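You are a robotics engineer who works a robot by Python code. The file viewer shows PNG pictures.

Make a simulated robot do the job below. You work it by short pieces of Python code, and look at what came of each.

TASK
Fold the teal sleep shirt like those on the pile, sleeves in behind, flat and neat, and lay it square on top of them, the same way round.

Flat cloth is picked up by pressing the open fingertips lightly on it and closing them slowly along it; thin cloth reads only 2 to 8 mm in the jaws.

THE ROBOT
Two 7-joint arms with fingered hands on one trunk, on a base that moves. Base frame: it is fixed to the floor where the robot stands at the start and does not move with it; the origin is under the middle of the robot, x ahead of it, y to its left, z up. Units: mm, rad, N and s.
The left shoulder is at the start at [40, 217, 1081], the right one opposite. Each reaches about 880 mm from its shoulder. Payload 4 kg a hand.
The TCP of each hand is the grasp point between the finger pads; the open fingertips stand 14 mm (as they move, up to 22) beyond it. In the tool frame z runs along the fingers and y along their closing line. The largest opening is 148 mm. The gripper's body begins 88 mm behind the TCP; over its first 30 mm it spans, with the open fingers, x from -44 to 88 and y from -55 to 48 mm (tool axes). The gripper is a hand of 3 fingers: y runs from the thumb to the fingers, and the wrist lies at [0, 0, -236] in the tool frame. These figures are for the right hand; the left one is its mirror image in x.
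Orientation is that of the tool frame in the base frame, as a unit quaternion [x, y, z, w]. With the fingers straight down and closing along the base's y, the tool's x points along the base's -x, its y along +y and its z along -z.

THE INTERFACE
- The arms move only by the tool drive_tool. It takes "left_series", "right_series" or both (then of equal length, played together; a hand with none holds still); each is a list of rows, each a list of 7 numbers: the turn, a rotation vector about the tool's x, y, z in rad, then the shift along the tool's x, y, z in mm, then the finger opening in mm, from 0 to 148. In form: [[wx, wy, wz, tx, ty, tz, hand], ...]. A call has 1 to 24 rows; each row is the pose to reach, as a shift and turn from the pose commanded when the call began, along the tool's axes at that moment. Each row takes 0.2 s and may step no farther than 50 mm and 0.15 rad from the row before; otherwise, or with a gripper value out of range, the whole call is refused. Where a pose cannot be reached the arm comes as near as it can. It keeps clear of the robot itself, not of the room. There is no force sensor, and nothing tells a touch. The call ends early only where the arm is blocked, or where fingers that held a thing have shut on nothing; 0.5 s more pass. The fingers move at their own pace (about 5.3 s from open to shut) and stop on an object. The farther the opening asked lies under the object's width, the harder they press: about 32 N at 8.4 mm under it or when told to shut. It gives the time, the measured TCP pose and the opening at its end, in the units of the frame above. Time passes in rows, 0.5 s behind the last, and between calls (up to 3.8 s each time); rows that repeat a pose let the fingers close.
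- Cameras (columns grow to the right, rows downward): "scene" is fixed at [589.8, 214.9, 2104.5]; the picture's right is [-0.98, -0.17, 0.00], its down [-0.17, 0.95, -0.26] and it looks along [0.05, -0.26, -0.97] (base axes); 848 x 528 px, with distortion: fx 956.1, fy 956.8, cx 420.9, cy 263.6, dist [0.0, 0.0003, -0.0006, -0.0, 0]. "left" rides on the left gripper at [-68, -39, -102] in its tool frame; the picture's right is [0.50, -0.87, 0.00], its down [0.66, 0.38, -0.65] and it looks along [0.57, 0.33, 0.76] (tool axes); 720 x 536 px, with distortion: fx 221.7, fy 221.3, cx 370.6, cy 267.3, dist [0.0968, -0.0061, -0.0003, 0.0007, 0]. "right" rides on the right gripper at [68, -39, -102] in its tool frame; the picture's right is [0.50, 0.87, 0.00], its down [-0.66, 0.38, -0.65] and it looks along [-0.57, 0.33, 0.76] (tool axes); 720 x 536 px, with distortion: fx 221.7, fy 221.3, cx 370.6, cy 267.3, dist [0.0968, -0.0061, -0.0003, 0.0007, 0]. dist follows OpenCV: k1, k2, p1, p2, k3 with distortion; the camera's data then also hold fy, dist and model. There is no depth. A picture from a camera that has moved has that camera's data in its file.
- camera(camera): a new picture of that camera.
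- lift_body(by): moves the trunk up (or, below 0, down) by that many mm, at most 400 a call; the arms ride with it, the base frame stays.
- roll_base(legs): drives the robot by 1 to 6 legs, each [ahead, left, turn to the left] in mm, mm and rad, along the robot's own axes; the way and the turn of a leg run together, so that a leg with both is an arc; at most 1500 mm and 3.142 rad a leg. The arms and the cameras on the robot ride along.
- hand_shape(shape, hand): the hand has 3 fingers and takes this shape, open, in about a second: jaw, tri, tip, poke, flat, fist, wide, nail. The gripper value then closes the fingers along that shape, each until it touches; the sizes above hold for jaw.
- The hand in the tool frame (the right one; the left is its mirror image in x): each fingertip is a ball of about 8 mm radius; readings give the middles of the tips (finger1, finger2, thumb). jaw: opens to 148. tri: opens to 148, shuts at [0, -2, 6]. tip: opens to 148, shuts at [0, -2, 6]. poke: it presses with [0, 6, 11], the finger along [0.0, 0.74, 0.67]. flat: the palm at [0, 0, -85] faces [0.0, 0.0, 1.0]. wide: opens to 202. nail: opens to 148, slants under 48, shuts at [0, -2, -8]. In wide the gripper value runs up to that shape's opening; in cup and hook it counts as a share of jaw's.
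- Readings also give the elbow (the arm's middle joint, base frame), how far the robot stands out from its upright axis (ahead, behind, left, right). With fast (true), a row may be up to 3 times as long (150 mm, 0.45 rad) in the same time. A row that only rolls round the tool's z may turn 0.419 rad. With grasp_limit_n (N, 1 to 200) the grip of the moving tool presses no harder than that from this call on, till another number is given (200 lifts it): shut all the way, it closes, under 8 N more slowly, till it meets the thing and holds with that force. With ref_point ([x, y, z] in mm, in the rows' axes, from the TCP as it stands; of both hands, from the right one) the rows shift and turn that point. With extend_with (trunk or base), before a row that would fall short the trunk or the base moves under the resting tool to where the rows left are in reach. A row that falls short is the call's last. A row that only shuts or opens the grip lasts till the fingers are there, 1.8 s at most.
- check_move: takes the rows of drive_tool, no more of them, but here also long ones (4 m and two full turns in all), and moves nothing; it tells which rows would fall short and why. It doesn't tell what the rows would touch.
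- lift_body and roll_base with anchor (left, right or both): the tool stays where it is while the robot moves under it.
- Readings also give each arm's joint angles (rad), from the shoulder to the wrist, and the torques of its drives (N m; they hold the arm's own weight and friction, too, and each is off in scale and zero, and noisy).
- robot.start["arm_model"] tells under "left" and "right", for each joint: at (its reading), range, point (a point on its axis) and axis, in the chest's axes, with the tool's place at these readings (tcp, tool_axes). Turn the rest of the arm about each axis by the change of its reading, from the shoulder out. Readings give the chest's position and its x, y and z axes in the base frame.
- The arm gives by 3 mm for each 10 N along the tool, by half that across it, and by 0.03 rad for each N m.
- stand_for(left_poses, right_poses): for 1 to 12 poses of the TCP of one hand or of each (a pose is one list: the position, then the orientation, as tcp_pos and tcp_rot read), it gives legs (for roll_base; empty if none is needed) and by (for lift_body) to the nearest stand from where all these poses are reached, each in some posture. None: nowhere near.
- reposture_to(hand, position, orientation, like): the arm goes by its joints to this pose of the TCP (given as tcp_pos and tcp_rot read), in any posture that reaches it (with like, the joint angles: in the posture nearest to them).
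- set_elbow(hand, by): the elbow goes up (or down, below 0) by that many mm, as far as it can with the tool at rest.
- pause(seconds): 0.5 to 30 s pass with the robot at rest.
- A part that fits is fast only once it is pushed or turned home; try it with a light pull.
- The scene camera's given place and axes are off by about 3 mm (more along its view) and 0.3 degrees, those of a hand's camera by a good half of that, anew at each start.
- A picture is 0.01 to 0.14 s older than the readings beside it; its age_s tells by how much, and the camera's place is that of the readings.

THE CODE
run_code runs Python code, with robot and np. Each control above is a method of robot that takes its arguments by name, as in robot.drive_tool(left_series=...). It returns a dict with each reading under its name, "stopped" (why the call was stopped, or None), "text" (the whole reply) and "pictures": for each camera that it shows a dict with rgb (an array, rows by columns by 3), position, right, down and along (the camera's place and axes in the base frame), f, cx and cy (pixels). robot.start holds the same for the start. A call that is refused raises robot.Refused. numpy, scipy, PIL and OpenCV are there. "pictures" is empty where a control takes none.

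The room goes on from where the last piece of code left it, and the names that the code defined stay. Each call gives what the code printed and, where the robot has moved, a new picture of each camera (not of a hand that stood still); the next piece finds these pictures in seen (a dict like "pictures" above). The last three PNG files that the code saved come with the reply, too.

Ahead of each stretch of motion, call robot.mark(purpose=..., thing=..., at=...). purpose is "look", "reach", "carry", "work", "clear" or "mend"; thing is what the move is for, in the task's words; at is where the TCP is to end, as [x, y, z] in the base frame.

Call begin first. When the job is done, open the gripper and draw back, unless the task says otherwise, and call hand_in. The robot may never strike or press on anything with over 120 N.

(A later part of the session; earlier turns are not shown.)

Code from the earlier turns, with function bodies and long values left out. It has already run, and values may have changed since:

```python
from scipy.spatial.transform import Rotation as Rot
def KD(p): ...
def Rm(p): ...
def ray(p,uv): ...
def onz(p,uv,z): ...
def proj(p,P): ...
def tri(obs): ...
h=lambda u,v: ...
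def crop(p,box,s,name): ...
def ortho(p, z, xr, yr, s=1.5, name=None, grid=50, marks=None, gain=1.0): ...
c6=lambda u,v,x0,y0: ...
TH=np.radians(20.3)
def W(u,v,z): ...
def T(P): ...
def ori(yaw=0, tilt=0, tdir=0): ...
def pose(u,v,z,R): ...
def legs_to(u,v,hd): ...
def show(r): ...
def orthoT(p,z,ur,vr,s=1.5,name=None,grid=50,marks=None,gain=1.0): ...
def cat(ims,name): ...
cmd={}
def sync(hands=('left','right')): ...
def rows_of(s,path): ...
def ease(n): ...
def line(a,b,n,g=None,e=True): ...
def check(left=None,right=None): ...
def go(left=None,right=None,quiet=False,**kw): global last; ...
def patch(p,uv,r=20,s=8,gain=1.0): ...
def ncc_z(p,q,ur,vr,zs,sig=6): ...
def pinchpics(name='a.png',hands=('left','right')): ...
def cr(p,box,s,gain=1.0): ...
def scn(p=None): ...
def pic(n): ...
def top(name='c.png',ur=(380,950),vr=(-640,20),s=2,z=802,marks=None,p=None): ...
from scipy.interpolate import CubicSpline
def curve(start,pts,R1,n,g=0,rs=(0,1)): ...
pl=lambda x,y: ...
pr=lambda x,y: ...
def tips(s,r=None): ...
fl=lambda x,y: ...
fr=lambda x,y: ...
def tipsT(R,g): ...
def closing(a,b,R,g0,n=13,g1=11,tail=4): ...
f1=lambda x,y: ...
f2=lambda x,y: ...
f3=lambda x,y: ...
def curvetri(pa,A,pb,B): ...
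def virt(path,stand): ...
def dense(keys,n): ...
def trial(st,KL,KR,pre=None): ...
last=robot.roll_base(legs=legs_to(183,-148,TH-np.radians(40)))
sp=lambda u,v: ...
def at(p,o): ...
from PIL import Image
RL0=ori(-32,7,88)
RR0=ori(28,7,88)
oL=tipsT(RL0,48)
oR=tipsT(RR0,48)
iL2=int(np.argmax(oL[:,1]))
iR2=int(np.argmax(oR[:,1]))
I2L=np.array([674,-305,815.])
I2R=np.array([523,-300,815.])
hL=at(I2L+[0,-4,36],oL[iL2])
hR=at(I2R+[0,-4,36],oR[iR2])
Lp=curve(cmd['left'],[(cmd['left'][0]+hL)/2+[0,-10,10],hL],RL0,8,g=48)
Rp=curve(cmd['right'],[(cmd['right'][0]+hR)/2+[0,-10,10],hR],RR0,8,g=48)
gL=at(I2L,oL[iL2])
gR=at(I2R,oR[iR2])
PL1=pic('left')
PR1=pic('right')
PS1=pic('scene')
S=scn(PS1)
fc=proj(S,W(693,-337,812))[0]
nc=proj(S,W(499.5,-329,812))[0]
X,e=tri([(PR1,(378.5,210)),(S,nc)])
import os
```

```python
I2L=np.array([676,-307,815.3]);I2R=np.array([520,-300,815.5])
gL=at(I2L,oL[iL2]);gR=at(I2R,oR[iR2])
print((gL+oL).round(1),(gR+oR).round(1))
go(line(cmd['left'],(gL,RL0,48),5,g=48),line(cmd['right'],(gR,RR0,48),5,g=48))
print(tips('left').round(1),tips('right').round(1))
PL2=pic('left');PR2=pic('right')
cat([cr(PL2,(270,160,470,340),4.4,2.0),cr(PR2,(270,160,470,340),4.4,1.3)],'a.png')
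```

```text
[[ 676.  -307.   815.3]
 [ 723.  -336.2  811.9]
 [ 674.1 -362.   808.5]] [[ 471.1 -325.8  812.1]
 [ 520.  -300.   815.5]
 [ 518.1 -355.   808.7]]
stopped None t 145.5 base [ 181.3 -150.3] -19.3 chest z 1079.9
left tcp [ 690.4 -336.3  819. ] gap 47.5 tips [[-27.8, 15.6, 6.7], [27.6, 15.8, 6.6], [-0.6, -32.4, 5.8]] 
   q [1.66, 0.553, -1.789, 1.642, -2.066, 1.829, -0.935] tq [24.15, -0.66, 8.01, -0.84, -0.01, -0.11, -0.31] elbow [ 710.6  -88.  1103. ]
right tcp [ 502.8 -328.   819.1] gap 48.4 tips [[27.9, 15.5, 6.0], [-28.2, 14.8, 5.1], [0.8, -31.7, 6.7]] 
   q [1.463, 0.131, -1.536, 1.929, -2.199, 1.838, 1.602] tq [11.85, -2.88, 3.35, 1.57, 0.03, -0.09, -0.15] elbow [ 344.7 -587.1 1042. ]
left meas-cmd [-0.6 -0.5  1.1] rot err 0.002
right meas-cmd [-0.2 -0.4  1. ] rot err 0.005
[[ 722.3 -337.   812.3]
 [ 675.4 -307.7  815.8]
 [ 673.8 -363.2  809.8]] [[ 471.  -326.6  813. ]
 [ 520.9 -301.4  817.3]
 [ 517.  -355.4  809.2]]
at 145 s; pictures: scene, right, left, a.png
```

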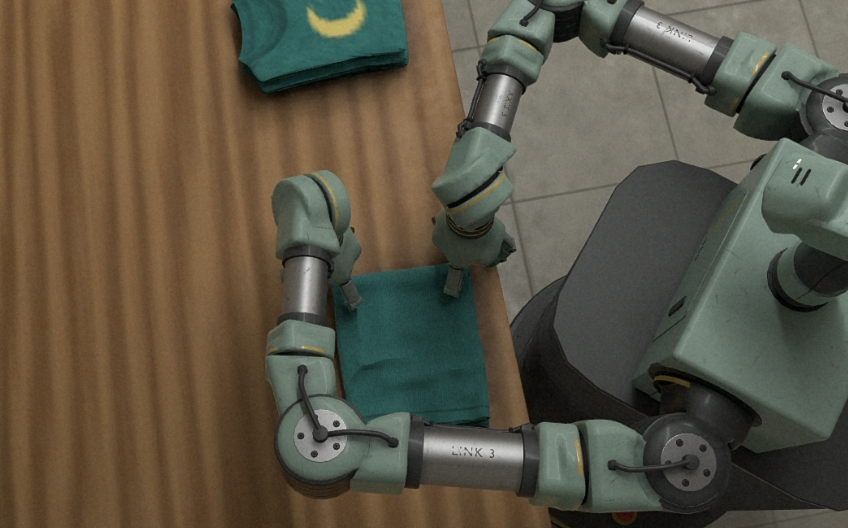

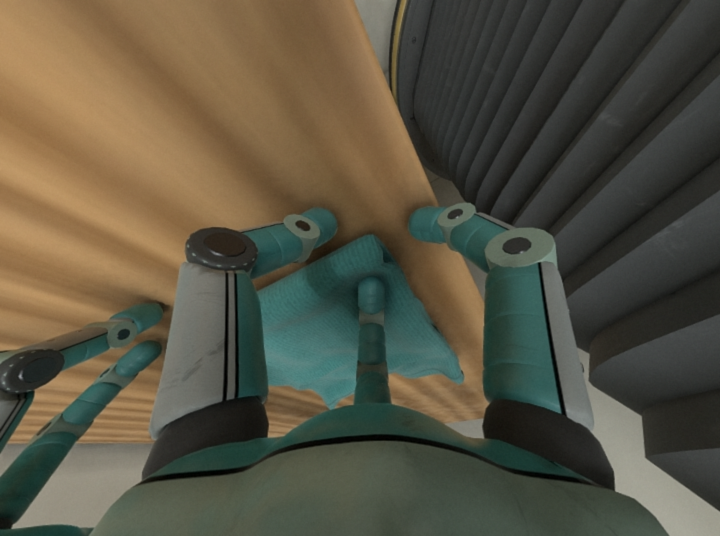

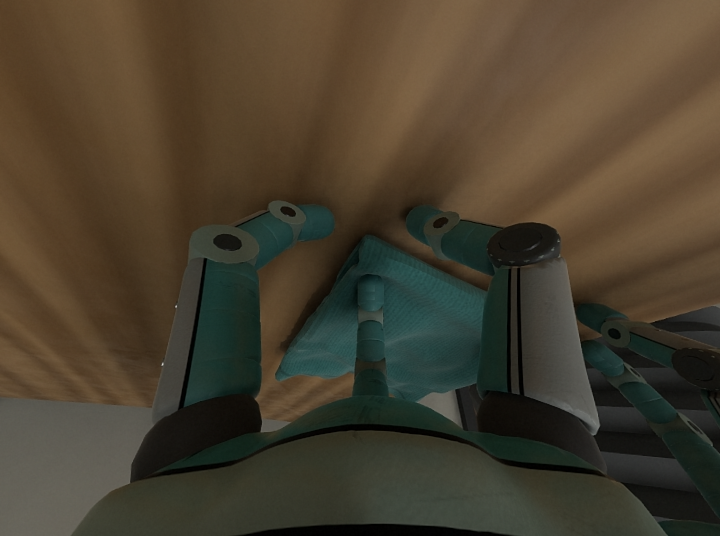

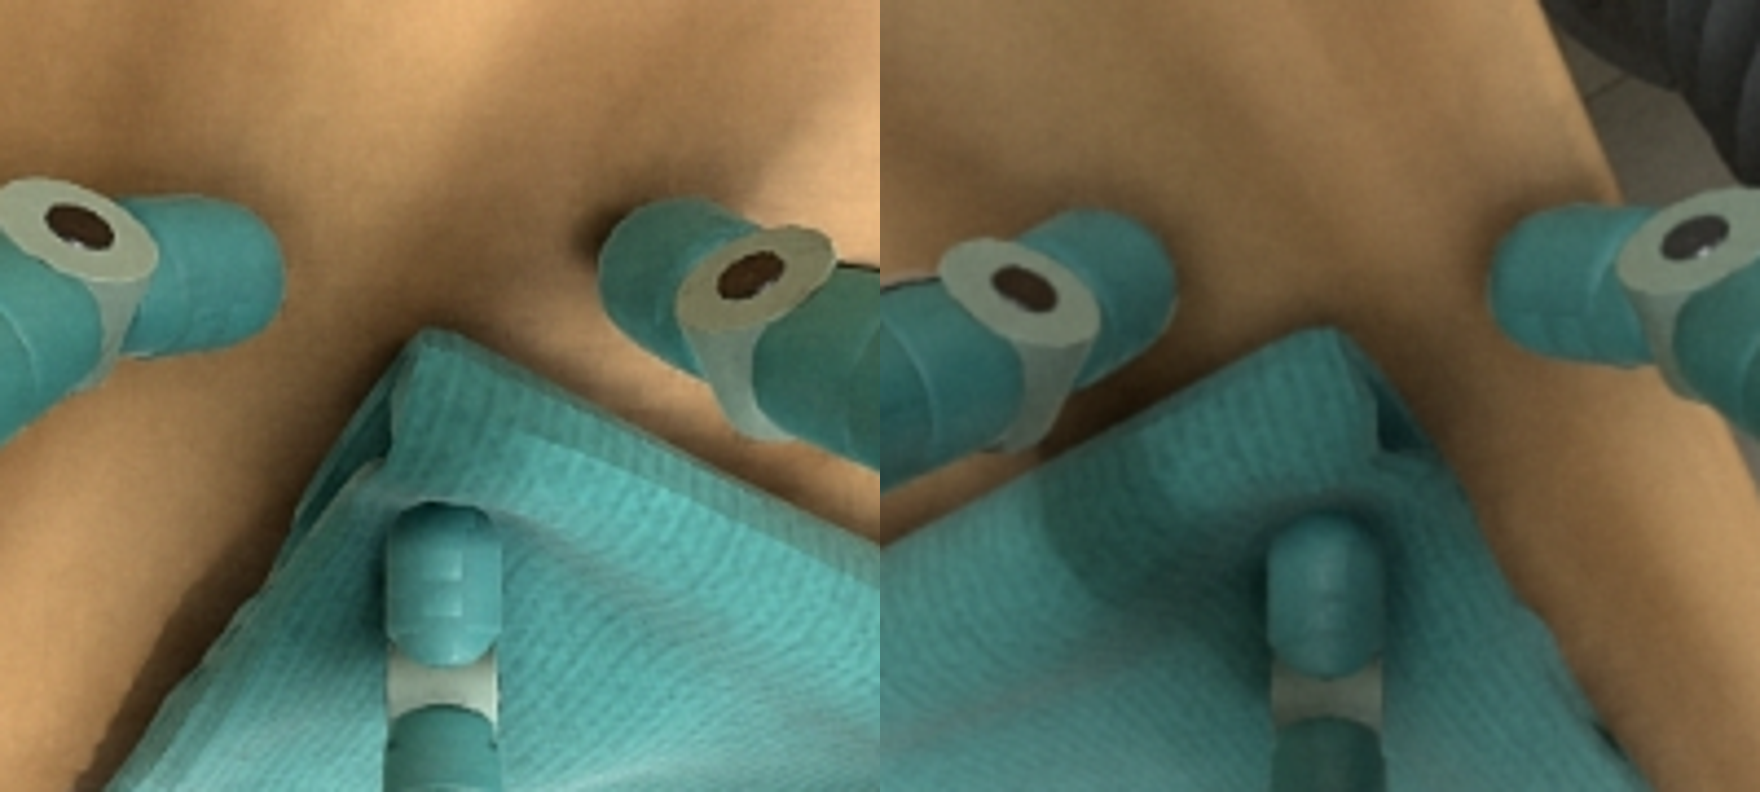

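```python
def closeI2(I2,yaw,idx,g0=48,g1=15,n=12,dz=6.6,tail=4):
    out=[]
    for i in range(n):
        g=g0+(g1-g0)*(i+1)/n;d=np.sqrt(3)*(8+g/2)
        R=ori(yaw,np.degrees(np.arcsin(dz/d)),88)
        out.append((I2-tipsT(R,g)[idx],R,g))
    return out+[(out[-1][0],out[-1][1],0)]*tail
Lp=closeI2(I2L+[0,0,0.2],-32,iL2);Rp=closeI2(I2R+[0,0,0.2],28,iR2)
print((Lp[11][0]+tipsT(Lp[11][1],15)).round(1))
go(Lp,Rp,grasp_limit_n=7)
print(tips('left').round(1),tips('right').round(1))
PL3=pic('left');PR3=pic('right')
cat([cr(PL3,(270,160,470,340),4.4,2.0),cr(PR3,(270,160,470,340),4.4,1.3)],'a.png')
```

```text
[[ 676.  -307.   815.5]
 [ 698.8 -320.8  812.2]
 [ 675.1 -333.   808.9]]
stopped None t 149.5 base [ 181.3 -150.3] -19.3 chest z 1079.9
left tcp [ 682.8 -322.6  819.2] gap 19.4 tips [[-9.7, 5.1, 3.4], [13.1, 7.0, 3.6], [0.0, -14.3, 3.9]] 
   q [1.691, 0.499, -1.859, 1.618, -2.056, 1.92, -0.963] tq [25.48, -0.5, 8.02, -0.82, -0.08, 0.12, -0.27] elbow [ 705.  -106.2 1112. ]
right tcp [ 511.5 -315.6  818.9] gap 18.2 tips [[7.1, 5.6, 3.1], [-12.0, 6.8, 4.3], [-0.3, -13.6, 4.3]] 
   q [1.398, 0.154, -1.473, 1.888, -2.145, 1.778, 1.559] tq [12.38, -4.16, 3.33, 1.78, 0.21, 0.0, -0.09] elbow [ 336.7 -591.5 1021. ]
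left meas-cmd [-0.5 -0.9  1.2] rot err 0.006
right meas-cmd [-0.3 -1.3  0.7] rot err 0.004
[[ 693.7 -322.6  815.8]
 [ 675.3 -309.3  818.7]
 [ 675.3 -333.5  812.4]] [[ 502.6 -313.2  816.2]
 [ 519.  -303.3  817.6]
 [ 518.1 -326.   811.9]]
at 150 s; pictures: scene, right, left, a.png
```

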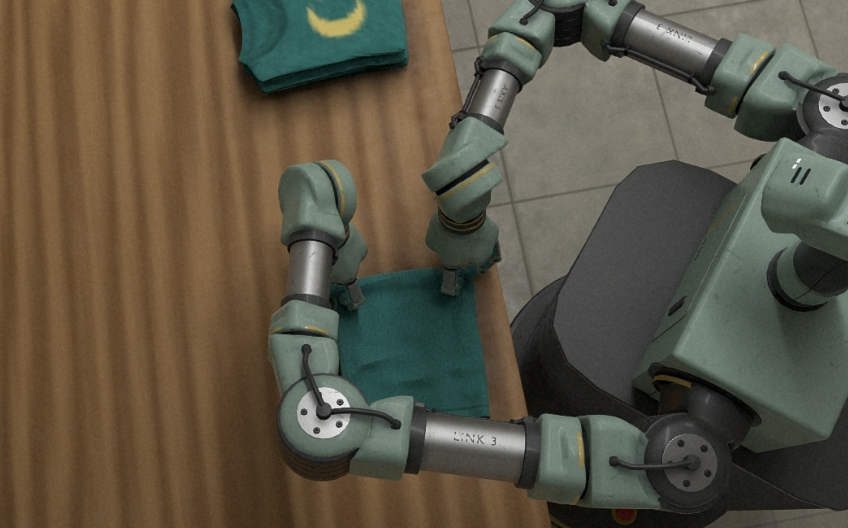

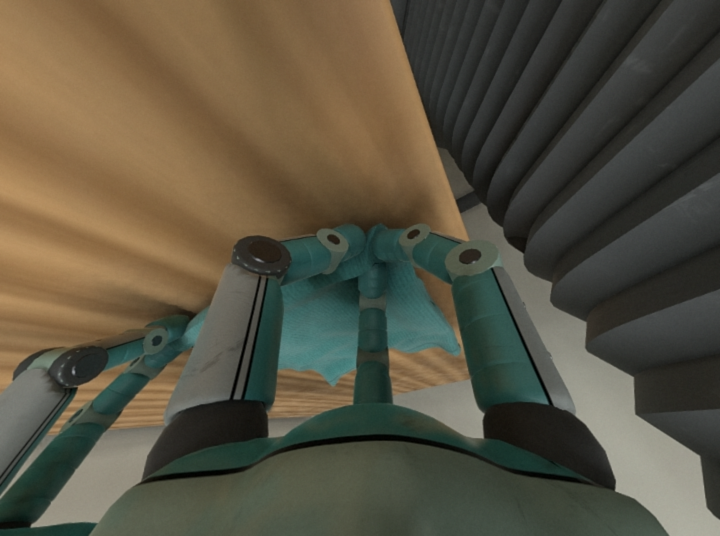

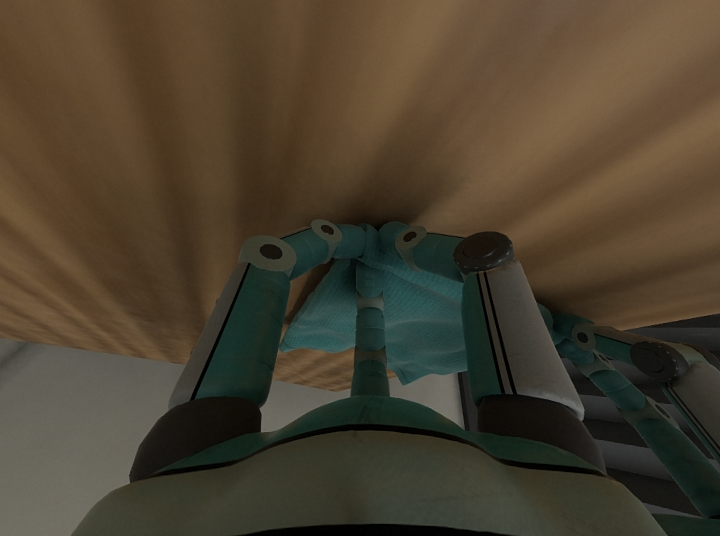

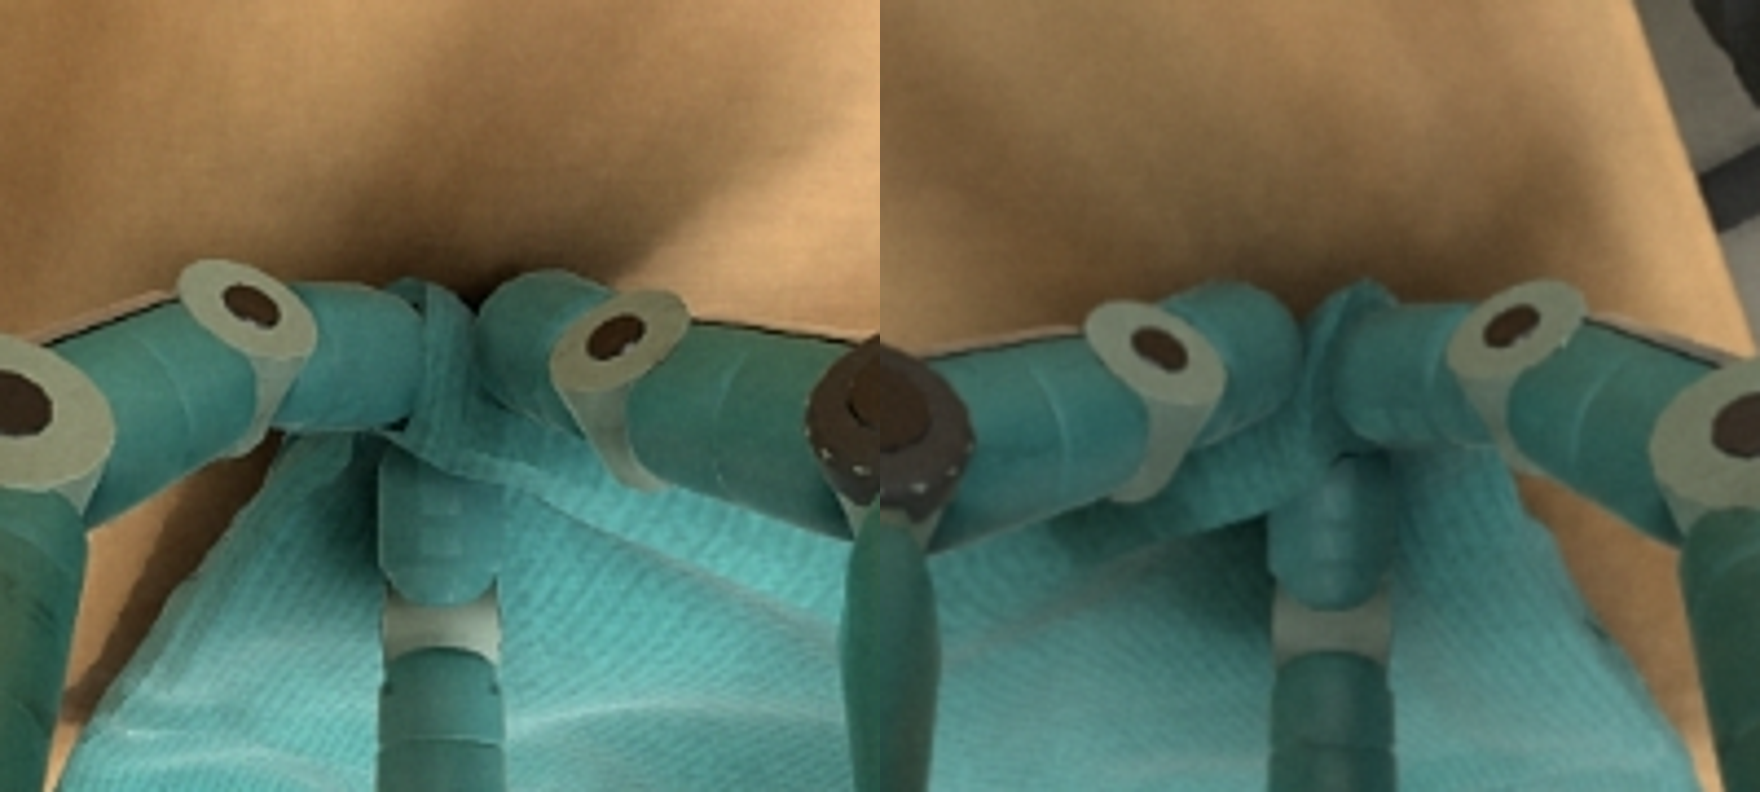

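```python
robot.mark(purpose='carry',thing='folded teal sleep shirt',at=list(map(float,W(545,-660,868))))
pL=cmd['left'][0].copy();pR=cmd['right'][0].copy()
d=np.array([1,26,105.])
go(line(cmd['left'],(pL+d,ori(-32,8,88),0),7,g=0),line(cmd['right'],(pR+d,ori(28,8,88),0),7,g=0))
PL4=pic('left');PR4=pic('right')
cat([cr(PL4,(220,140,520,410),2.9,2.0),cr(PR4,(220,140,520,410),2.9,1.3)],'a.png')
```

```text
stopped None t 151.8 base [ 181.3 -150.3] -19.3 chest z 1082.4
left tcp [ 684.7 -295.9  923. ] gap 19.1 tips [[-9.7, 5.1, 3.4], [12.0, 7.3, 3.7], [0.0, -14.3, 3.9]] 
   q [1.883, 0.642, -1.789, 1.763, -1.976, 1.998, -1.011] tq [25.16, -1.27, 9.03, -1.64, 0.02, 0.11, -0.28] elbow [ 706.2  -48.  1173. ]
right tcp [ 512.6 -288.9  922.4] gap 16.2 tips [[6.0, 4.4, 2.7], [-10.7, 5.4, 4.1], [0.8, -11.9, 3.8]] 
   q [1.621, 0.021, -1.375, 1.861, -2.065, 1.977, 1.595] tq [13.25, -2.98, 4.47, 0.54, 0.04, -0.11, -0.09] elbow [ 370.7 -557.2 1107. ]
left meas-cmd [ 0.4 -0.2 -0. ] rot err 0.005
right meas-cmd [-0.1 -0.7 -0.8] rot err 0.004
at 152 s; pictures: scene, right, left, a.png
```

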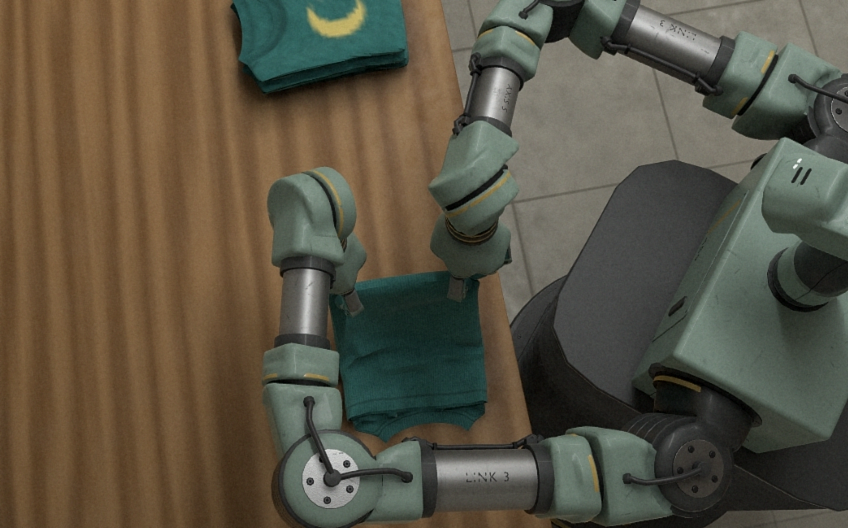

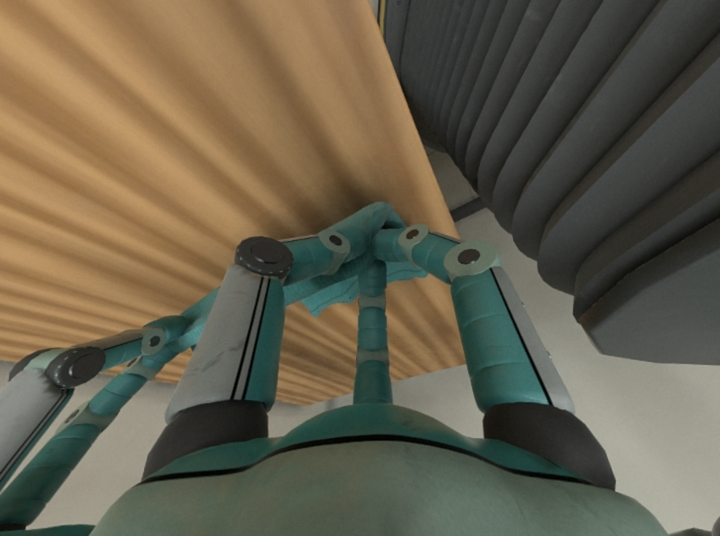

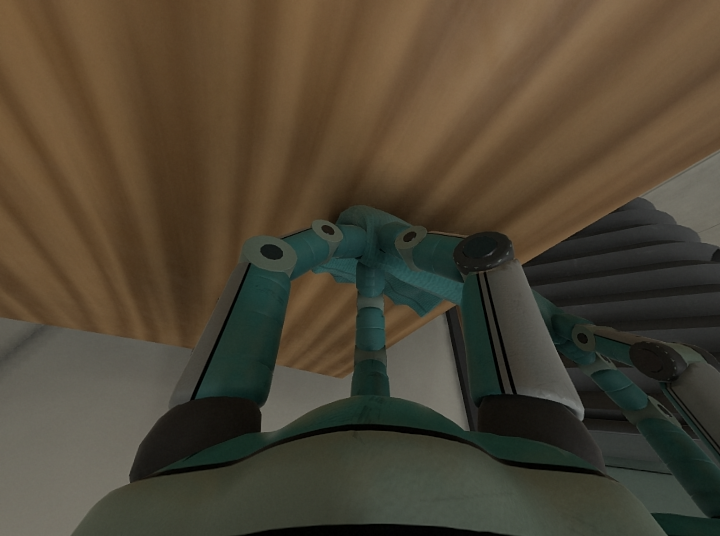

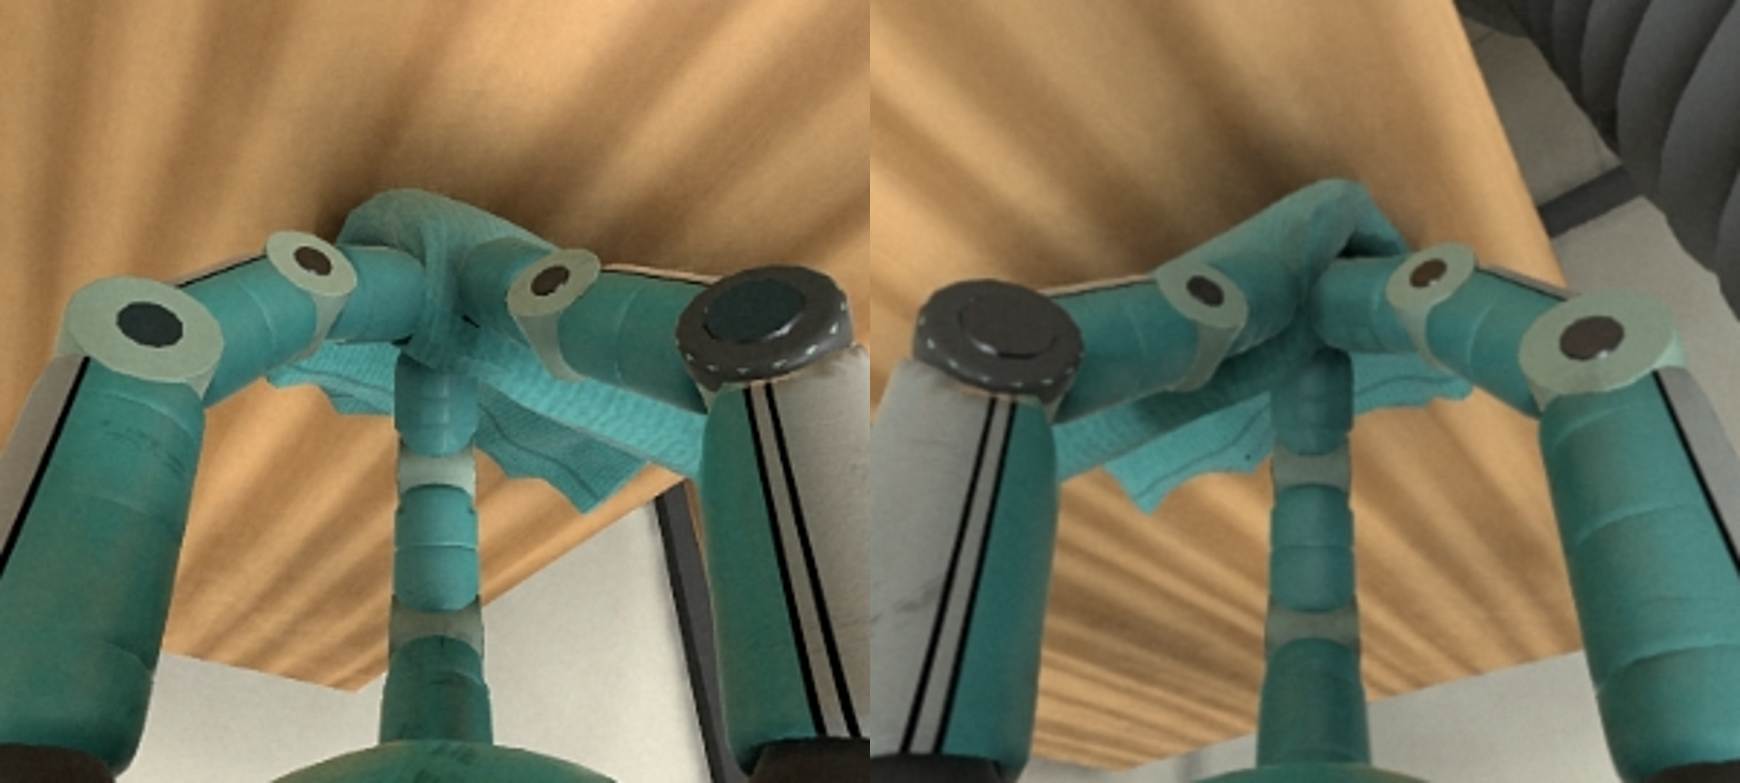

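```python
c0=(cmd['left'][0]+cmd['right'][0])/2;HW=np.linalg.norm(cmd['left'][0]-cmd['right'][0])/2
print(c0,HW,np.degrees(np.arctan2(*(cmd['left'][0]-cmd['right'][0])[[1,0]])))
def bi(c,phi,tau,g=0,hw=None):
    hw=hw or HW;a=np.radians(phi-2.2);d=np.array([np.cos(a),np.sin(a),0]);c=np.array(c,float)
    return (c+hw*d,ori(-32+phi,tau,88+phi),g),(c-hw*d,ori(28+phi,tau,88+phi),g)
def bipath(keys,n,e=True,g=0):
    # keys: rows of (u,v,z,phi,tau)
    K=np.array(keys,float);s=np.r_[0,np.cumsum(np.linalg.norm(np.diff(K*[1,1,1,1.5,1.5],axis=0),axis=1))];s/=s[-1]
    cs=CubicSpline(s,K,bc_type='natural');ts=ease(n) if e else np.arange(1,n+1)/n
    P=[bi(k[:3],k[3],k[4],g) for k in cs(ts)]
    return [p[0] for p in P],[p[1] for p in P]
k0=(*c0,0,8)
k1=(615,-380,1115,12,-10)
A=bipath([k0,(601,-305,1000,1,3),k1],12)
r=check(*A)
k2=(181.3+720*np.cos(np.radians(39.6)),-150.3-720*np.sin(np.radians(39.6)),1125,52.2,-45)
print(k2)
B=bipath([k1,k2],10)
r=check(A[0]+B[0],A[1]+B[1])
```

```text
[ 598.5 -292.   923.1] 85.82785546907513 -2.5178433150405044
every row is in reach
left fingertips at the last pose, as now bent (base frame): [[792.0, -95.0, 1112.0], [771.0, -94.0, 1109.0], [783.0, -114.0, 1113.0]]
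right fingertips at the last pose, as now bent (base frame): [[628.0, -191.0, 1112.0], [635.0, -174.0, 1109.0], [645.0, -193.0, 1112.0]]
(np.float64(736.0695347985682), np.float64(-609.2452726190565), 1125, 52.2, -45)
every row is in reach
left fingertips at the last pose, as now bent (base frame): [[936.0, -226.0, 1124.0], [922.0, -240.0, 1114.0], [939.0, -246.0, 1131.0]]
right fingertips at the last pose, as now bent (base frame): [[872.0, -405.0, 1123.0], [871.0, -389.0, 1114.0], [885.0, -395.0, 1129.0]]
at 152 s; pictures: scene
```

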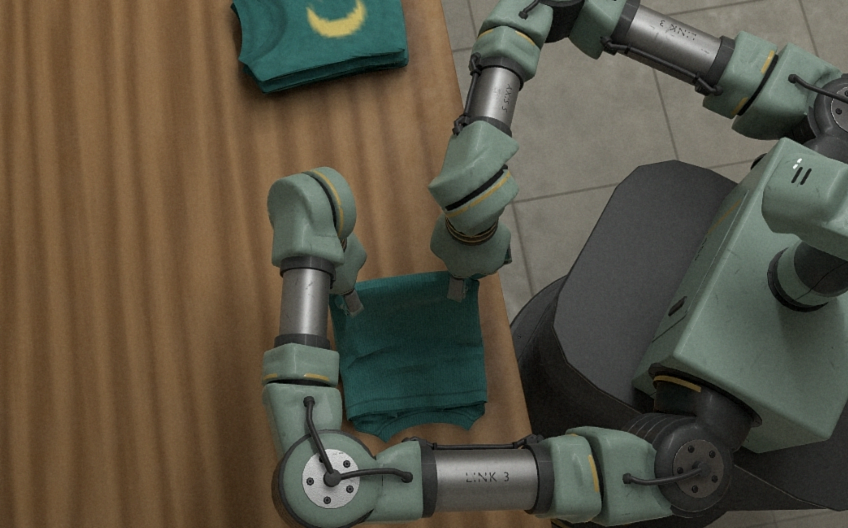

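```python
def trial2(us,tau0=-45,tau1=-55):
    ks=[(790,-737,1125,92.2,tau0),(790,-737,1085,92.2,tau0),(720,-737,1040,92.2,tau0-3),(620,-737,950,92.2,tau1+3),(540,-737,868,92.2,tau1),(500,-737,868,92.2,tau1)]
    P=[bi(k[:3],k[3],k[4]) for k in ks]
    l=virt([p[0] for p in P],(us,-737,0));r=virt([p[1] for p in P],(us,-737,0))
    a=bi(k1[:3],k1[3],k1[4])
    res=robot.check_move(left_series=rows_of('left',[a[0]]+l),right_series=rows_of('right',[a[1]]+r))
    print('==',us,tau0,tau1,'\n'.join(x[:330] for x in res['text'].split('\n') if 'fingertips' not in x))
for us in (10,40,70,100):trial2(us)
trial2(40,-45,-65);trial2(70,-35,-65)
```

```text
== 10 -45 -55 left hand would fall short: row 6, 7 (row 6: joint 3, 5 at its end (1 is at the shoulder); short by 39.0 mm and 0.017 rad; the last pose is in reach with the trunk moved by 150.0 mm; with extend_with the robot looks for a place from which the rows are in reach)
right hand would fall short: row 6, 7 (row 6: joint 3, 5 at its end (1 is at the shoulder); short by 46.0 mm and 0.035 rad; another posture of the arm reaches the last pose; with extend_with the robot looks for a place from which the rows are in reach)
== 40 -45 -55 left hand would fall short: row 6, 7 (row 6: joint 3, 5 at its end (1 is at the shoulder); short by 49.0 mm and 0.035 rad; the last pose is in reach with the trunk moved by 100.0 mm; with extend_with the robot looks for a place from which the rows are in reach)
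right hand would fall short: row 6, 7 (row 6: joint 3, 5 at its end (1 is at the shoulder); short by 57.0 mm and 0.035 rad; another posture of the arm reaches the last pose; with extend_with the robot looks for a place from which the rows are in reach)
== 70 -45 -55 left hand would fall short: row 6, 7 (row 6: joint 3, 5 at its end (1 is at the shoulder); short by 58.0 mm and 0.035 rad; the last pose is in reach with the trunk moved by 100.0 mm; with extend_with the robot looks for a place from which the rows are in reach)
right hand would fall short: row 6, 7 (row 6: joint 3, 5 at its end (1 is at the shoulder); short by 67.0 mm and 0.035 rad; the last pose is in reach with the trunk moved by 100.0 mm; with extend_with the robot looks for a place from which the rows are in reach)
== 100 -45 -55 left hand would fall short: row 6, 7 (row 6: joint 3, 5 at its end (1 is at the shoulder); short by 66.0 mm and 0.035 rad; the last pose is in reach with the trunk moved by 100.0 mm; with extend_with the robot looks for a place from which the rows are in reach)
right hand would fall short: row 6, 7 (row 6: joint 3, 5 at its end (1 is at the shoulder); short by 75.0 mm and 0.035 rad; the last pose is in reach with the trunk moved by 100.0 mm; with extend_with the robot looks for a place from which the rows are in reach)
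== 40 -45 -65 left hand would fall short: row 5, 6, 7 (row 5: joint 3, 5 at its end (1 is at the shoulder); short by 11.0 mm and 0.017 rad; the last pose is in reach with the trunk moved by 50.0 mm; with extend_with the robot looks for a place from which the rows are in reach)
right hand would fall short: row 5, 6, 7 (row 5: joint 3, 5 at its end (1 is at the shoulder); short by 13.0 mm and 0.035 rad; the last pose is in reach with the trunk moved by 50.0 mm; with extend_with the robot looks for a place from which the rows are in reach)
== 70 -35 -65 left hand would fall short: row 5, 6, 7 (row 5: joint 3, 5 at its end (1 is at the shoulder); short by 12.0 mm and 0.035 rad; the last pose is in reach with the trunk moved by 50.0 mm; with extend_with the robot looks for a place from which the rows are in reach)
right hand would fall short: row 5, 6, 7 (row 5: joint 5 at its end (1 is at the shoulder); short by 18.0 mm and 0.052 rad; the last pose is in reach with the trunk moved by 50.0 mm; with extend_with the robot looks for a place from which the rows are in reach)
at 152 s; pictures: scene
```

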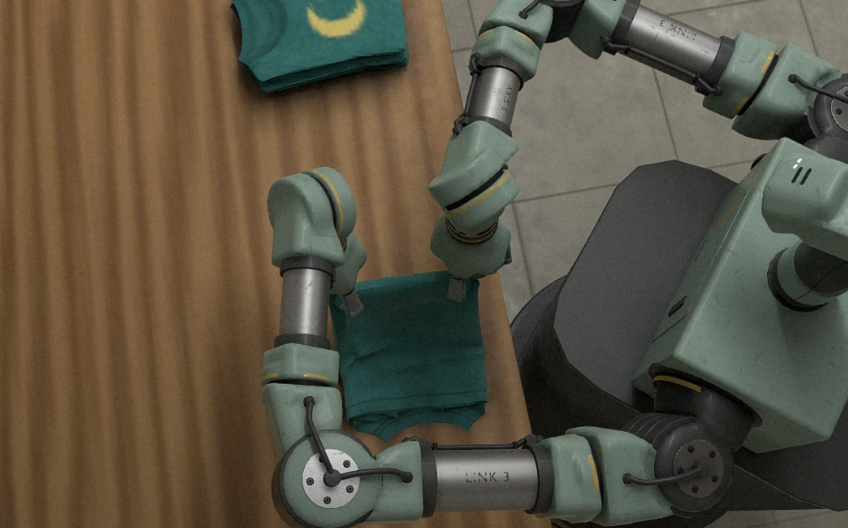

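```python
print([j['range'] for j in robot.start['arm_model']['left']['joints']] if 'joints' in robot.start['arm_model']['left'] else robot.start['arm_model']['left'])
def trial2(us,dz,tau0=-45,tau1=-55):
    ks=[(790,-737,1125,92.2,tau0),(790,-737,1085,92.2,tau0),(720,-737,1040,92.2,tau0*.75+tau1*.25),(620,-737,950,92.2,tau0*.25+tau1*.75),(540,-737,868,92.2,tau1),(500,-737,868,92.2,tau1),(470,-737,930,92.2,tau1)]
    P=[bi(np.array(k[:3])-[0,0,dz],k[3],k[4]) for k in ks]
    l=virt([p[0] for p in P],(us,-737,0));r=virt([p[1] for p in P],(us,-737,0))
    a=bi(np.array(k1[:3])-[0,0,dz],k1[3],k1[4])
    res=robot.check_move(left_series=rows_of('left',[a[0]]+l),right_series=rows_of('right',[a[1]]+r))
    print('==',us,dz,tau0,tau1,'\n'.join(x[:200] for x in res['text'].split('\n') if 'fingertips' not in x))
for dz in (120,180):
    for us in (20,70):
        for t0,t1 in ((-30,-45),(-35,-60)):trial2(us,dz,t0,t1)
```

```text
{'at': [2.15286, 0.76393, -1.52943, 1.88007, -1.88932, 2.33839, -1.23203], 'range': [[-1.15192, 2.96706], [-0.40143, 2.56563], [-2.56563, 2.56563], [0.03491, 2.51327], [-2.86234, 2.86234], [-2.86234, 2.86234], [-3.00197, 3.00197]], 'point': [[35.5, 146.2, 1.0], [35.5, 216.4, 1.0], [101.4, 292.2, 44.8], [271.8, 447.3, 159.5], [324.7, 380.7, 199.2], [389.6, 211.1, 251.2], [390.1, 211.0, 196.2]], 'axis': [[0.0, -1.0, -0.0002], [-0.5532, -0.0001, 0.833], [-0.6015, -0.6917, -0.3996], [0.5766, -0.0297, -0.8165], [-0.3437, 0.8978, -0.2754], [0.2813, 0.8184, 0.501], [-0.0089, 0.002, 1.0]], 'slides': [False, False, False, False, False, False, False], 'tcp': [391.7, 210.7, 15.6], 'tool_axes': [[-1.0, -0.0025, -0.0089], [-0.0025, 1.0, -0.002], [0.0089, -0.002, -1.0]]}
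== 20 120 -30 -45 left hand would fall short: row 6, 7, 8 (row 6: joint 3, 5 at its end (1 is at the shoulder); short by 40.0 mm and 0.035 rad; the last pose is in reach with the trunk moved by 100.0 mm; with extend_wi
right hand would fall short: row 6, 7, 8 (row 6: joint 3, 5 at its end (1 is at the shoulder); short by 49.0 mm and 0.035 rad; another posture of the arm reaches the last pose; with extend_with the ro
== 20 120 -35 -60 left hand would fall short: row 5, 6, 7, 8 (row 5: joint 3, 5 at its end (1 is at the shoulder); short by 18.0 mm and 0.035 rad; another posture of the arm reaches the last pose; with extend_with the 
right hand would fall short: row 5, 6, 7, 8 (row 5: joint 3, 5 at its end (1 is at the shoulder); short by 21.0 mm and 0.035 rad; another posture of the arm reaches the last pose; with extend_with the
== 70 120 -30 -45 left hand would fall short: row 6, 7, 8 (row 6: joint 3, 5 at its end (1 is at the shoulder); short by 68.0 mm and 0.035 rad; the last pose is in reach with the trunk moved by 50.0 mm; with extend_wit
right hand would fall short: row 6, 7, 8 (row 6: joint 3, 5 at its end (1 is at the shoulder); short by 74.0 mm and 0.052 rad; the last pose is in reach with the trunk moved by 50.0 mm; with extend_wi
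== 70 120 -35 -60 left hand would fall short: row 5, 6, 7, 8 (row 5: joint 3, 5 at its end (1 is at the shoulder); short by 33.0 mm and 0.052 rad; the last pose is in reach with the trunk moved by 50.0 mm; with extend_
right hand would fall short: row 5, 6, 7, 8 (row 5: joint 3, 5 at its end (1 is at the shoulder); short by 35.0 mm and 0.07 rad; the last pose is in reach with the trunk moved by 50.0 mm; with extend_
== 20 180 -30 -45 left hand would fall short: row 6, 7, 8 (row 6: joint 3, 5 at its end (1 is at the shoulder); short by 75.0 mm and 0.052 rad; the last pose is in reach with the trunk moved by 50.0 mm; with extend_wit
right hand would fall short: row 6, 7, 8 (row 6: joint 3, 5 at its end (1 is at the shoulder); short by 78.0 mm and 0.052 rad; another posture of the arm reaches the last pose; with extend_with the ro
== 20 180 -35 -60 left hand would fall short: row 5, 6, 7, 8 (row 5: joint 3, 5 at its end (1 is at the shoulder); short by 40.0 mm and 0.07 rad; another posture of the arm reaches the last pose; with extend_with the r
right hand would fall short: row 5, 6, 7, 8 (row 5: joint 3, 5 at its end (1 is at the shoulder); short by 43.0 mm and 0.07 rad; another posture of the arm reaches the last pose; with extend_with the 
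== 70 180 -30 -45 left hand would fall short: row 6, 7, 8 (row 6: joint 3, 5 at its end (1 is at the shoulder); short by 102.0 mm and 0.07 rad; another posture of the arm reaches the last pose; with extend_with the rob
right hand would fall short: row 6, 7, 8 (row 6: joint 3, 5 at its end (1 is at the shoulder); short by 106.0 mm and 0.07 rad; another posture of the arm reaches the last pose; with extend_with the ro
== 70 180 -35 -60 left hand would fall short: row 5, 6, 7, 8 (row 5: joint 3, 5 at its end (1 is at the shoulder); short by 57.0 mm and 0.105 rad; another posture of the arm reaches the last pose; with extend_with the 
right hand would fall short: row 5, 6, 7, 8 (row 5: joint 3, 5 at its end (1 is at the shoulder); short by 58.0 mm and 0.105 rad; another posture of the arm reaches the last pose; with extend_with the
at 152 s; pictures: scene
```

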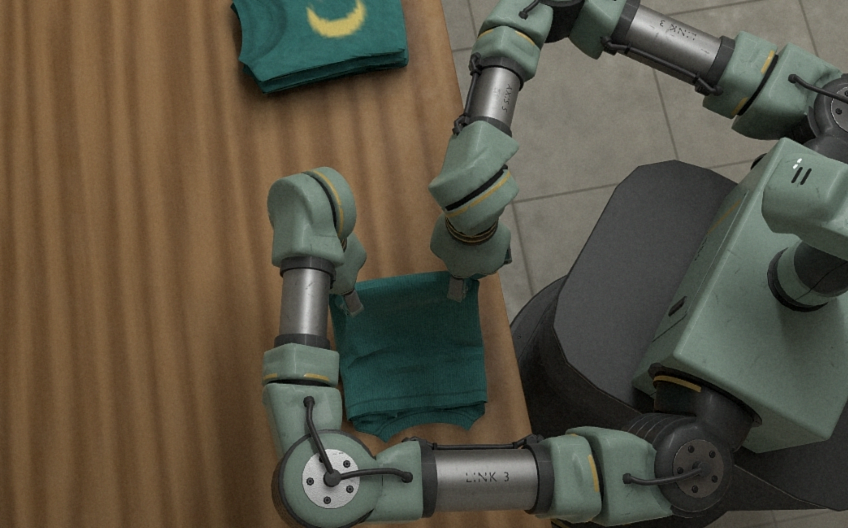

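```python
from scipy.optimize import least_squares
AM=robot.start['arm_model']
def fk(s,q):
    m=AM[s];R=np.eye(3);t=np.zeros(3);pts=[]
    for i in range(7):
        p=np.array(m['point'][i]);a=np.array(m['axis'][i]);a=a/np.linalg.norm(a)
        pts.append(R@p+t)
        Ri=Rot.from_rotvec(a*(q[i]-m['at'][i])).as_matrix()
        t=R@(p-Ri@p)+t;R=R@Ri
    return R@np.array(m['tcp'])+t,R@np.array(m['tool_axes']).T,pts
print([k for k in last.keys()])
print({k:last[k] for k in last if 'chest' in k})
```

```text
['stopped', 'text', 't', 'left_tcp_pos', 'left_tcp_rot', 'left_finger_gap', 'left_shape', 'left_fingertips', 'left_joint angles', 'left_joint torques', 'left_elbow', 'right_tcp_pos', 'right_tcp_rot', 'right_finger_gap', 'right_shape', 'right_fingertips', 'right_joint angles', 'right_joint torques', 'right_elbow', "left joints allow a turn about the tool's z of", "right joints allow a turn about the tool's z of", 'trunk travel left (down, up)', 'robot x, y, heading', 'stands out', 'chest position', 'chest axes', 'pictures']
{'chest position': [229.5, -75.8, 1082.4], 'chest axes': [[0.9427, -0.3337, -0.0048], [0.3337, 0.9427, -0.0012], [0.0049, -0.0004, 1.0]]}
at 152 s; pictures: none, as the robot has not moved
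```

```python
print(last['trunk travel left (down, up)'],last['stands out'])
def tochest(p,R,stand,cz):
    h=TH+np.radians(stand[2]);Q=Rot.from_euler('z',-h);b=W(stand[0],stand[1],cz)
    return Q.apply(W(*p)-b)-CH0,(Q*R).as_matrix()
x,y,h0=last['robot x, y, heading'];CH0=Rot.from_euler('z',-h0).apply(np.array(last['chest position'])-[x,y,last['chest position'][2]]);print(CH0)
st=(181.3,-150.3,-39.6)
p,R=tochest(*cmd['left'][:2],st,1082.4);a,b,pts=fk('left',last['left_joint angles']);print(p,a,np.abs(R-b).max())
def ik(s,p,R,q0,q3=None,w=0.02):
    def f(q):
        a,b,_=fk(s,q);r=[*(a-p)/100,*Rot.from_matrix(b@R.T).as_rotvec()]
        return np.r_[r,(q[2]-q3) if q3 is not None else 0,w*0.05*(q-q0)]
    r=least_squares(f,q0);return r.x,np.linalg.norm(r.fun[:6])
def joints(s,keys,stand,cz,q3,q0=None):
    q=np.array(q0 if q0 is not None else last[s+'_joint angles']);out=[]
    for k in keys:
        P=bi(k[:3],k[3],k[4])[0 if s=='left' else 1];p,R=tochest(P[0],P[1],stand,cz)
        q,e=ik(s,p,R,q,q3);el=fk(s,q)[2][3]
        out.append(q);print(np.round(k).astype(int),q.round(2),round(e,3),'elbow',el.round())
    return out
ks=lambda t0,t1:[(700,-737,1125,92.2,t0),(790,-737,1125,92.2,t0),(790,-737,1085,92.2,t0),(720,-737,1040,92.2,t0*.75+t1*.25),(620,-737,950,92.2,t0*.25+t1*.75),(540,-737,868,92.2,t1),(500,-737,868,92.2,t1)]
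for q3 in (-1.3,-1.8,-2.3):
    print('q3',q3);_=joints('left',ks(-45,-50),(40,-737,0),1080,q3)
```

```text
[-251.0, 255.0] [590.0, 280.0, 480.0, 280.0]
[6.1 4.6 0. ]
[ 474.1  203.9 -159.4] [ 470.7  205.8 -154.8] 0.013015644030974834
q3 -1.3
[ 700 -737 1125   92  -45] [ 1.8  0.3 -1.3  1.5 -2.7  2.  -0.1] 0.0 elbow [374. 312. 104.]
[ 790 -737 1125   92  -45] [ 1.8  0.2 -1.3  1.  -2.6  1.7 -0.3] 0.0 elbow [386. 252. 102.]
[ 790 -737 1085   92  -45] [ 1.8  0.2 -1.3  1.1 -2.7  1.7 -0.2] 0.0 elbow [391. 265.  75.]
[ 720 -737 1040   92  -46] [ 1.6  0.4 -1.3  1.6 -2.8  1.9 -0. ] 0.0 elbow [385. 319.  39.]
[ 620 -737  950   92  -49] [ 1.4  0.5 -1.3  2.1 -3.2  2.2  0.1] 0.0 elbow [374. 351. -41.]
[ 540 -737  868   92  -50] [ 1.1  0.4 -1.3  2.3 -3.8  2.6 -0.1] 0.0 elbow [ 347.  346. -142.]
[ 500 -737  868   92  -50] [ 1.1  0.4 -1.3  2.5 -4.4  3.1 -0.6] 0.009 elbow [ 344.  335. -157.]
q3 -1.8
[ 700 -737 1125   92  -45] [ 2.1  0.3 -1.8  1.5 -2.2  1.5  0.2] 0.0 elbow [335. 314. 188.]
[ 790 -737 1125   92  -45] [ 2.   0.2 -1.8  1.  -2.1  1.4 -0.1] 0.0 elbow [364. 253. 159.]
[ 790 -737 1085   92  -45] [ 2.   0.2 -1.8  1.1 -2.1  1.3  0.1] 0.0 elbow [371. 266. 139.]
[ 720 -737 1040   92  -46] [ 2.   0.4 -1.8  1.6 -2.4  1.4  0.4] 0.0 elbow [362. 321. 131.]
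[ 620 -737  950   92  -49] [ 1.8  0.5 -1.8  2.1 -2.8  1.7  0.7] 0.0 elbow [366. 353.  78.]
[ 540 -737  868   92  -50] [ 1.6  0.5 -1.8  2.3 -3.3  2.1  0.7] 0.0 elbow [377. 348. -12.]
[ 500 -737  868   92  -50] [ 1.5  0.4 -1.8  2.5 -3.5  2.4  0.6] 0.0 elbow [382. 335. -20.]
q3 -2.3
[ 700 -737 1125   92  -45] [ 2.4  0.2 -2.3  1.5 -1.7  1.   0.4] 0.0 elbow [288. 270. 261.]
[ 790 -737 1125   92  -45] [ 2.2  0.1 -2.3  1.  -1.5  1.   0. ] 0.0 elbow [338. 225. 208.]
[ 790 -737 1085   92  -45] [ 2.2  0.1 -2.3  1.1 -1.6  1.   0.2] 0.0 elbow [345. 234. 196.]
[ 720 -737 1040   92  -46] [ 2.3  0.2 -2.3  1.6 -2.   1.   0.7] 0.0 elbow [326. 275. 216.]
[ 620 -737  950   92  -49] [ 2.2  0.3 -2.3  2.1 -2.6  1.2  1.2] 0.0 elbow [337. 295. 194.]
[ 540 -737  868   92  -50] [ 2.   0.2 -2.3  2.3 -3.   1.7  1.4] 0.0 elbow [374. 280. 125.]
[ 500 -737  868   92  -50] [ 2.   0.2 -2.3  2.5 -3.   1.8  1.4] 0.0 elbow [377. 260. 127.]
at 152 s; pictures: none, as the robot has not moved
```

```python
def best(s,k,stand,cz):
    P=bi(k[:3],k[3],k[4])[0 if s=='left' else 1];p,R=tochest(P[0],P[1],stand,cz);o=[]
    q=np.array([1.8,.4,-1.8,1.9,-2.5,1.7,.5])
    for q3 in(-1.7,-2.0,-2.3):
        q,e=ik(s,p,R,q,q3);o.append((round(q[4],2),round(q[3],2)) if e<0.005 else None)
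    return o
for cz in (1080,1000,920):
    for us in (-40,20,80):
        print(cz,us,'top45',best('left',(790,-737,1100,92.2,-45),(us,-737,0),cz)[1],'top60',best('left',(790,-737,1100,92.2,-60),(us,-737,0),cz)[1],'| end',[(t,[None if x is None else float(x[0]) for x in best('left',(530,-737,868,92.2,-t),(us,-737,0),cz)]) for t in (30,45,60)])
```

```text
1080 -40 top45 None top60 (np.float64(-2.08), np.float64(0.81)) | end [(30, [-2.57, -2.35, -2.16]), (45, [-3.02, -2.84, -2.71]), (60, [-3.53, -3.37, -3.22])]
1080 20 top45 (np.float64(-1.86), np.float64(0.89)) top60 (np.float64(-2.32), np.float64(1.25)) | end [(30, [-2.65, -2.45, -2.29]), (45, [-3.16, -2.95, -2.81]), (60, [-3.78, -3.56, -3.35])]
1080 80 top45 (np.float64(-1.99), np.float64(1.29)) top60 (np.float64(-2.45), np.float64(1.56)) | end [(30, [-2.73, -2.52, -2.39]), (45, [-3.35, -3.07, -2.89]), (60, [None, -3.95, -3.52])]
1000 -40 top45 None top60 (np.float64(-1.81), np.float64(0.51)) | end [(30, [-2.38, -2.13, -1.89]), (45, [-2.79, -2.59, -2.44]), (60, [-3.29, -3.11, -2.96])]
1000 20 top45 (np.float64(-1.71), np.float64(0.54)) top60 (np.float64(-2.09), np.float64(1.09)) | end [(30, [-2.41, -2.18, -1.98]), (45, [-2.85, -2.65, -2.51]), (60, [-3.47, -3.21, -3.02])]
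1000 80 top45 (np.float64(-1.82), np.float64(1.08)) top60 (np.float64(-2.22), np.float64(1.42)) | end [(30, [-2.4, -2.2, -2.04]), (45, [-2.89, -2.67, -2.55]), (60, [-3.92, -3.32, -3.04])]
920 -40 top45 None top60 None | end [(30, [-2.2, -1.92, -1.62]), (45, [-2.55, -2.33, -2.14]), (60, [-3.01, -2.82, -2.68])]
920 20 top45 None top60 (np.float64(-1.86), np.float64(0.79)) | end [(30, [-2.18, -1.93, -1.66]), (45, [-2.55, -2.34, -2.18]), (60, [-3.06, -2.83, -2.69])]
920 80 top45 (np.float64(-1.7), np.float64(0.71)) top60 (np.float64(-1.99), np.float64(1.19)) | end [(30, [-2.13, -1.9, -1.65]), (45, [-2.5, -2.3, -2.17]), (60, [-3.07, -2.79, -2.66])]
at 152 s; pictures: none, as the robot has not moved
```

```python
for us,t0,t1 in((25,-48,-33),(40,-45,-33),(25,-48,-38),(55,-42,-30)):trial2(us,0,t0,t1)
```

```text
== 25 0 -48 -33 every row is in reach
== 40 0 -45 -33 every row is in reach
== 25 0 -48 -38 every row is in reach
== 55 0 -42 -30 every row is in reach
at 152 s; pictures: scene
```

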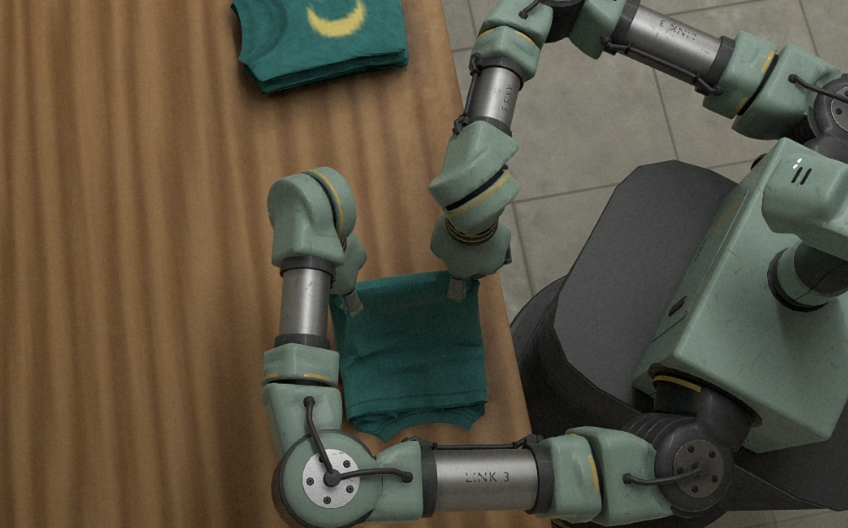

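```python
k1=(617,-365,1110,10,-8)
A=bipath([k0,(601,-300,1000,1,3),k1],12)
go(*A)
PL5=pic('left');PR5=pic('right');PS5=pic('scene')
cat([cr(PL5,(220,120,560,420),2.6,2.0),cr(PR5,(180,120,520,420),2.6,1.3)],'a.png')
cr(PS5,(280,130,540,370),5,1.5).save('b.png')
```

```text
stopped None t 154.8 base [ 181.3 -150.3] -19.3 chest z 1082.4
left tcp [ 702.4 -353.5 1110.1] gap 18.5 tips [[-9.7, 5.1, 3.4], [12.0, 7.3, 3.7], [0.0, -14.3, 3.9]] 
   q [2.15, 0.559, -1.672, 1.422, -1.862, 2.11, -1.087] tq [24.66, -2.32, 8.21, -2.43, -0.06, -0.17, -0.27] elbow [ 672.2  -53.5 1259. ]
right tcp [ 532.5 -377.3 1109.9] gap 15.7 tips [[6.0, 4.4, 2.7], [-10.7, 5.4, 4.1], [0.8, -11.9, 3.8]] 
   q [2.175, 0.045, -1.503, 1.484, -1.887, 2.238, 0.894] tq [12.9, 0.38, 3.43, -1.85, -0.29, -0.11, -0.08] elbow [ 315.5 -521.9 1293. ]
left meas-cmd [ 0.3 -0.2  0.1] rot err 0.003
right meas-cmd [ 0.5 -0.6 -0.1] rot err 0.002
at 155 s; pictures: scene, right, left, a.png, b.png
```

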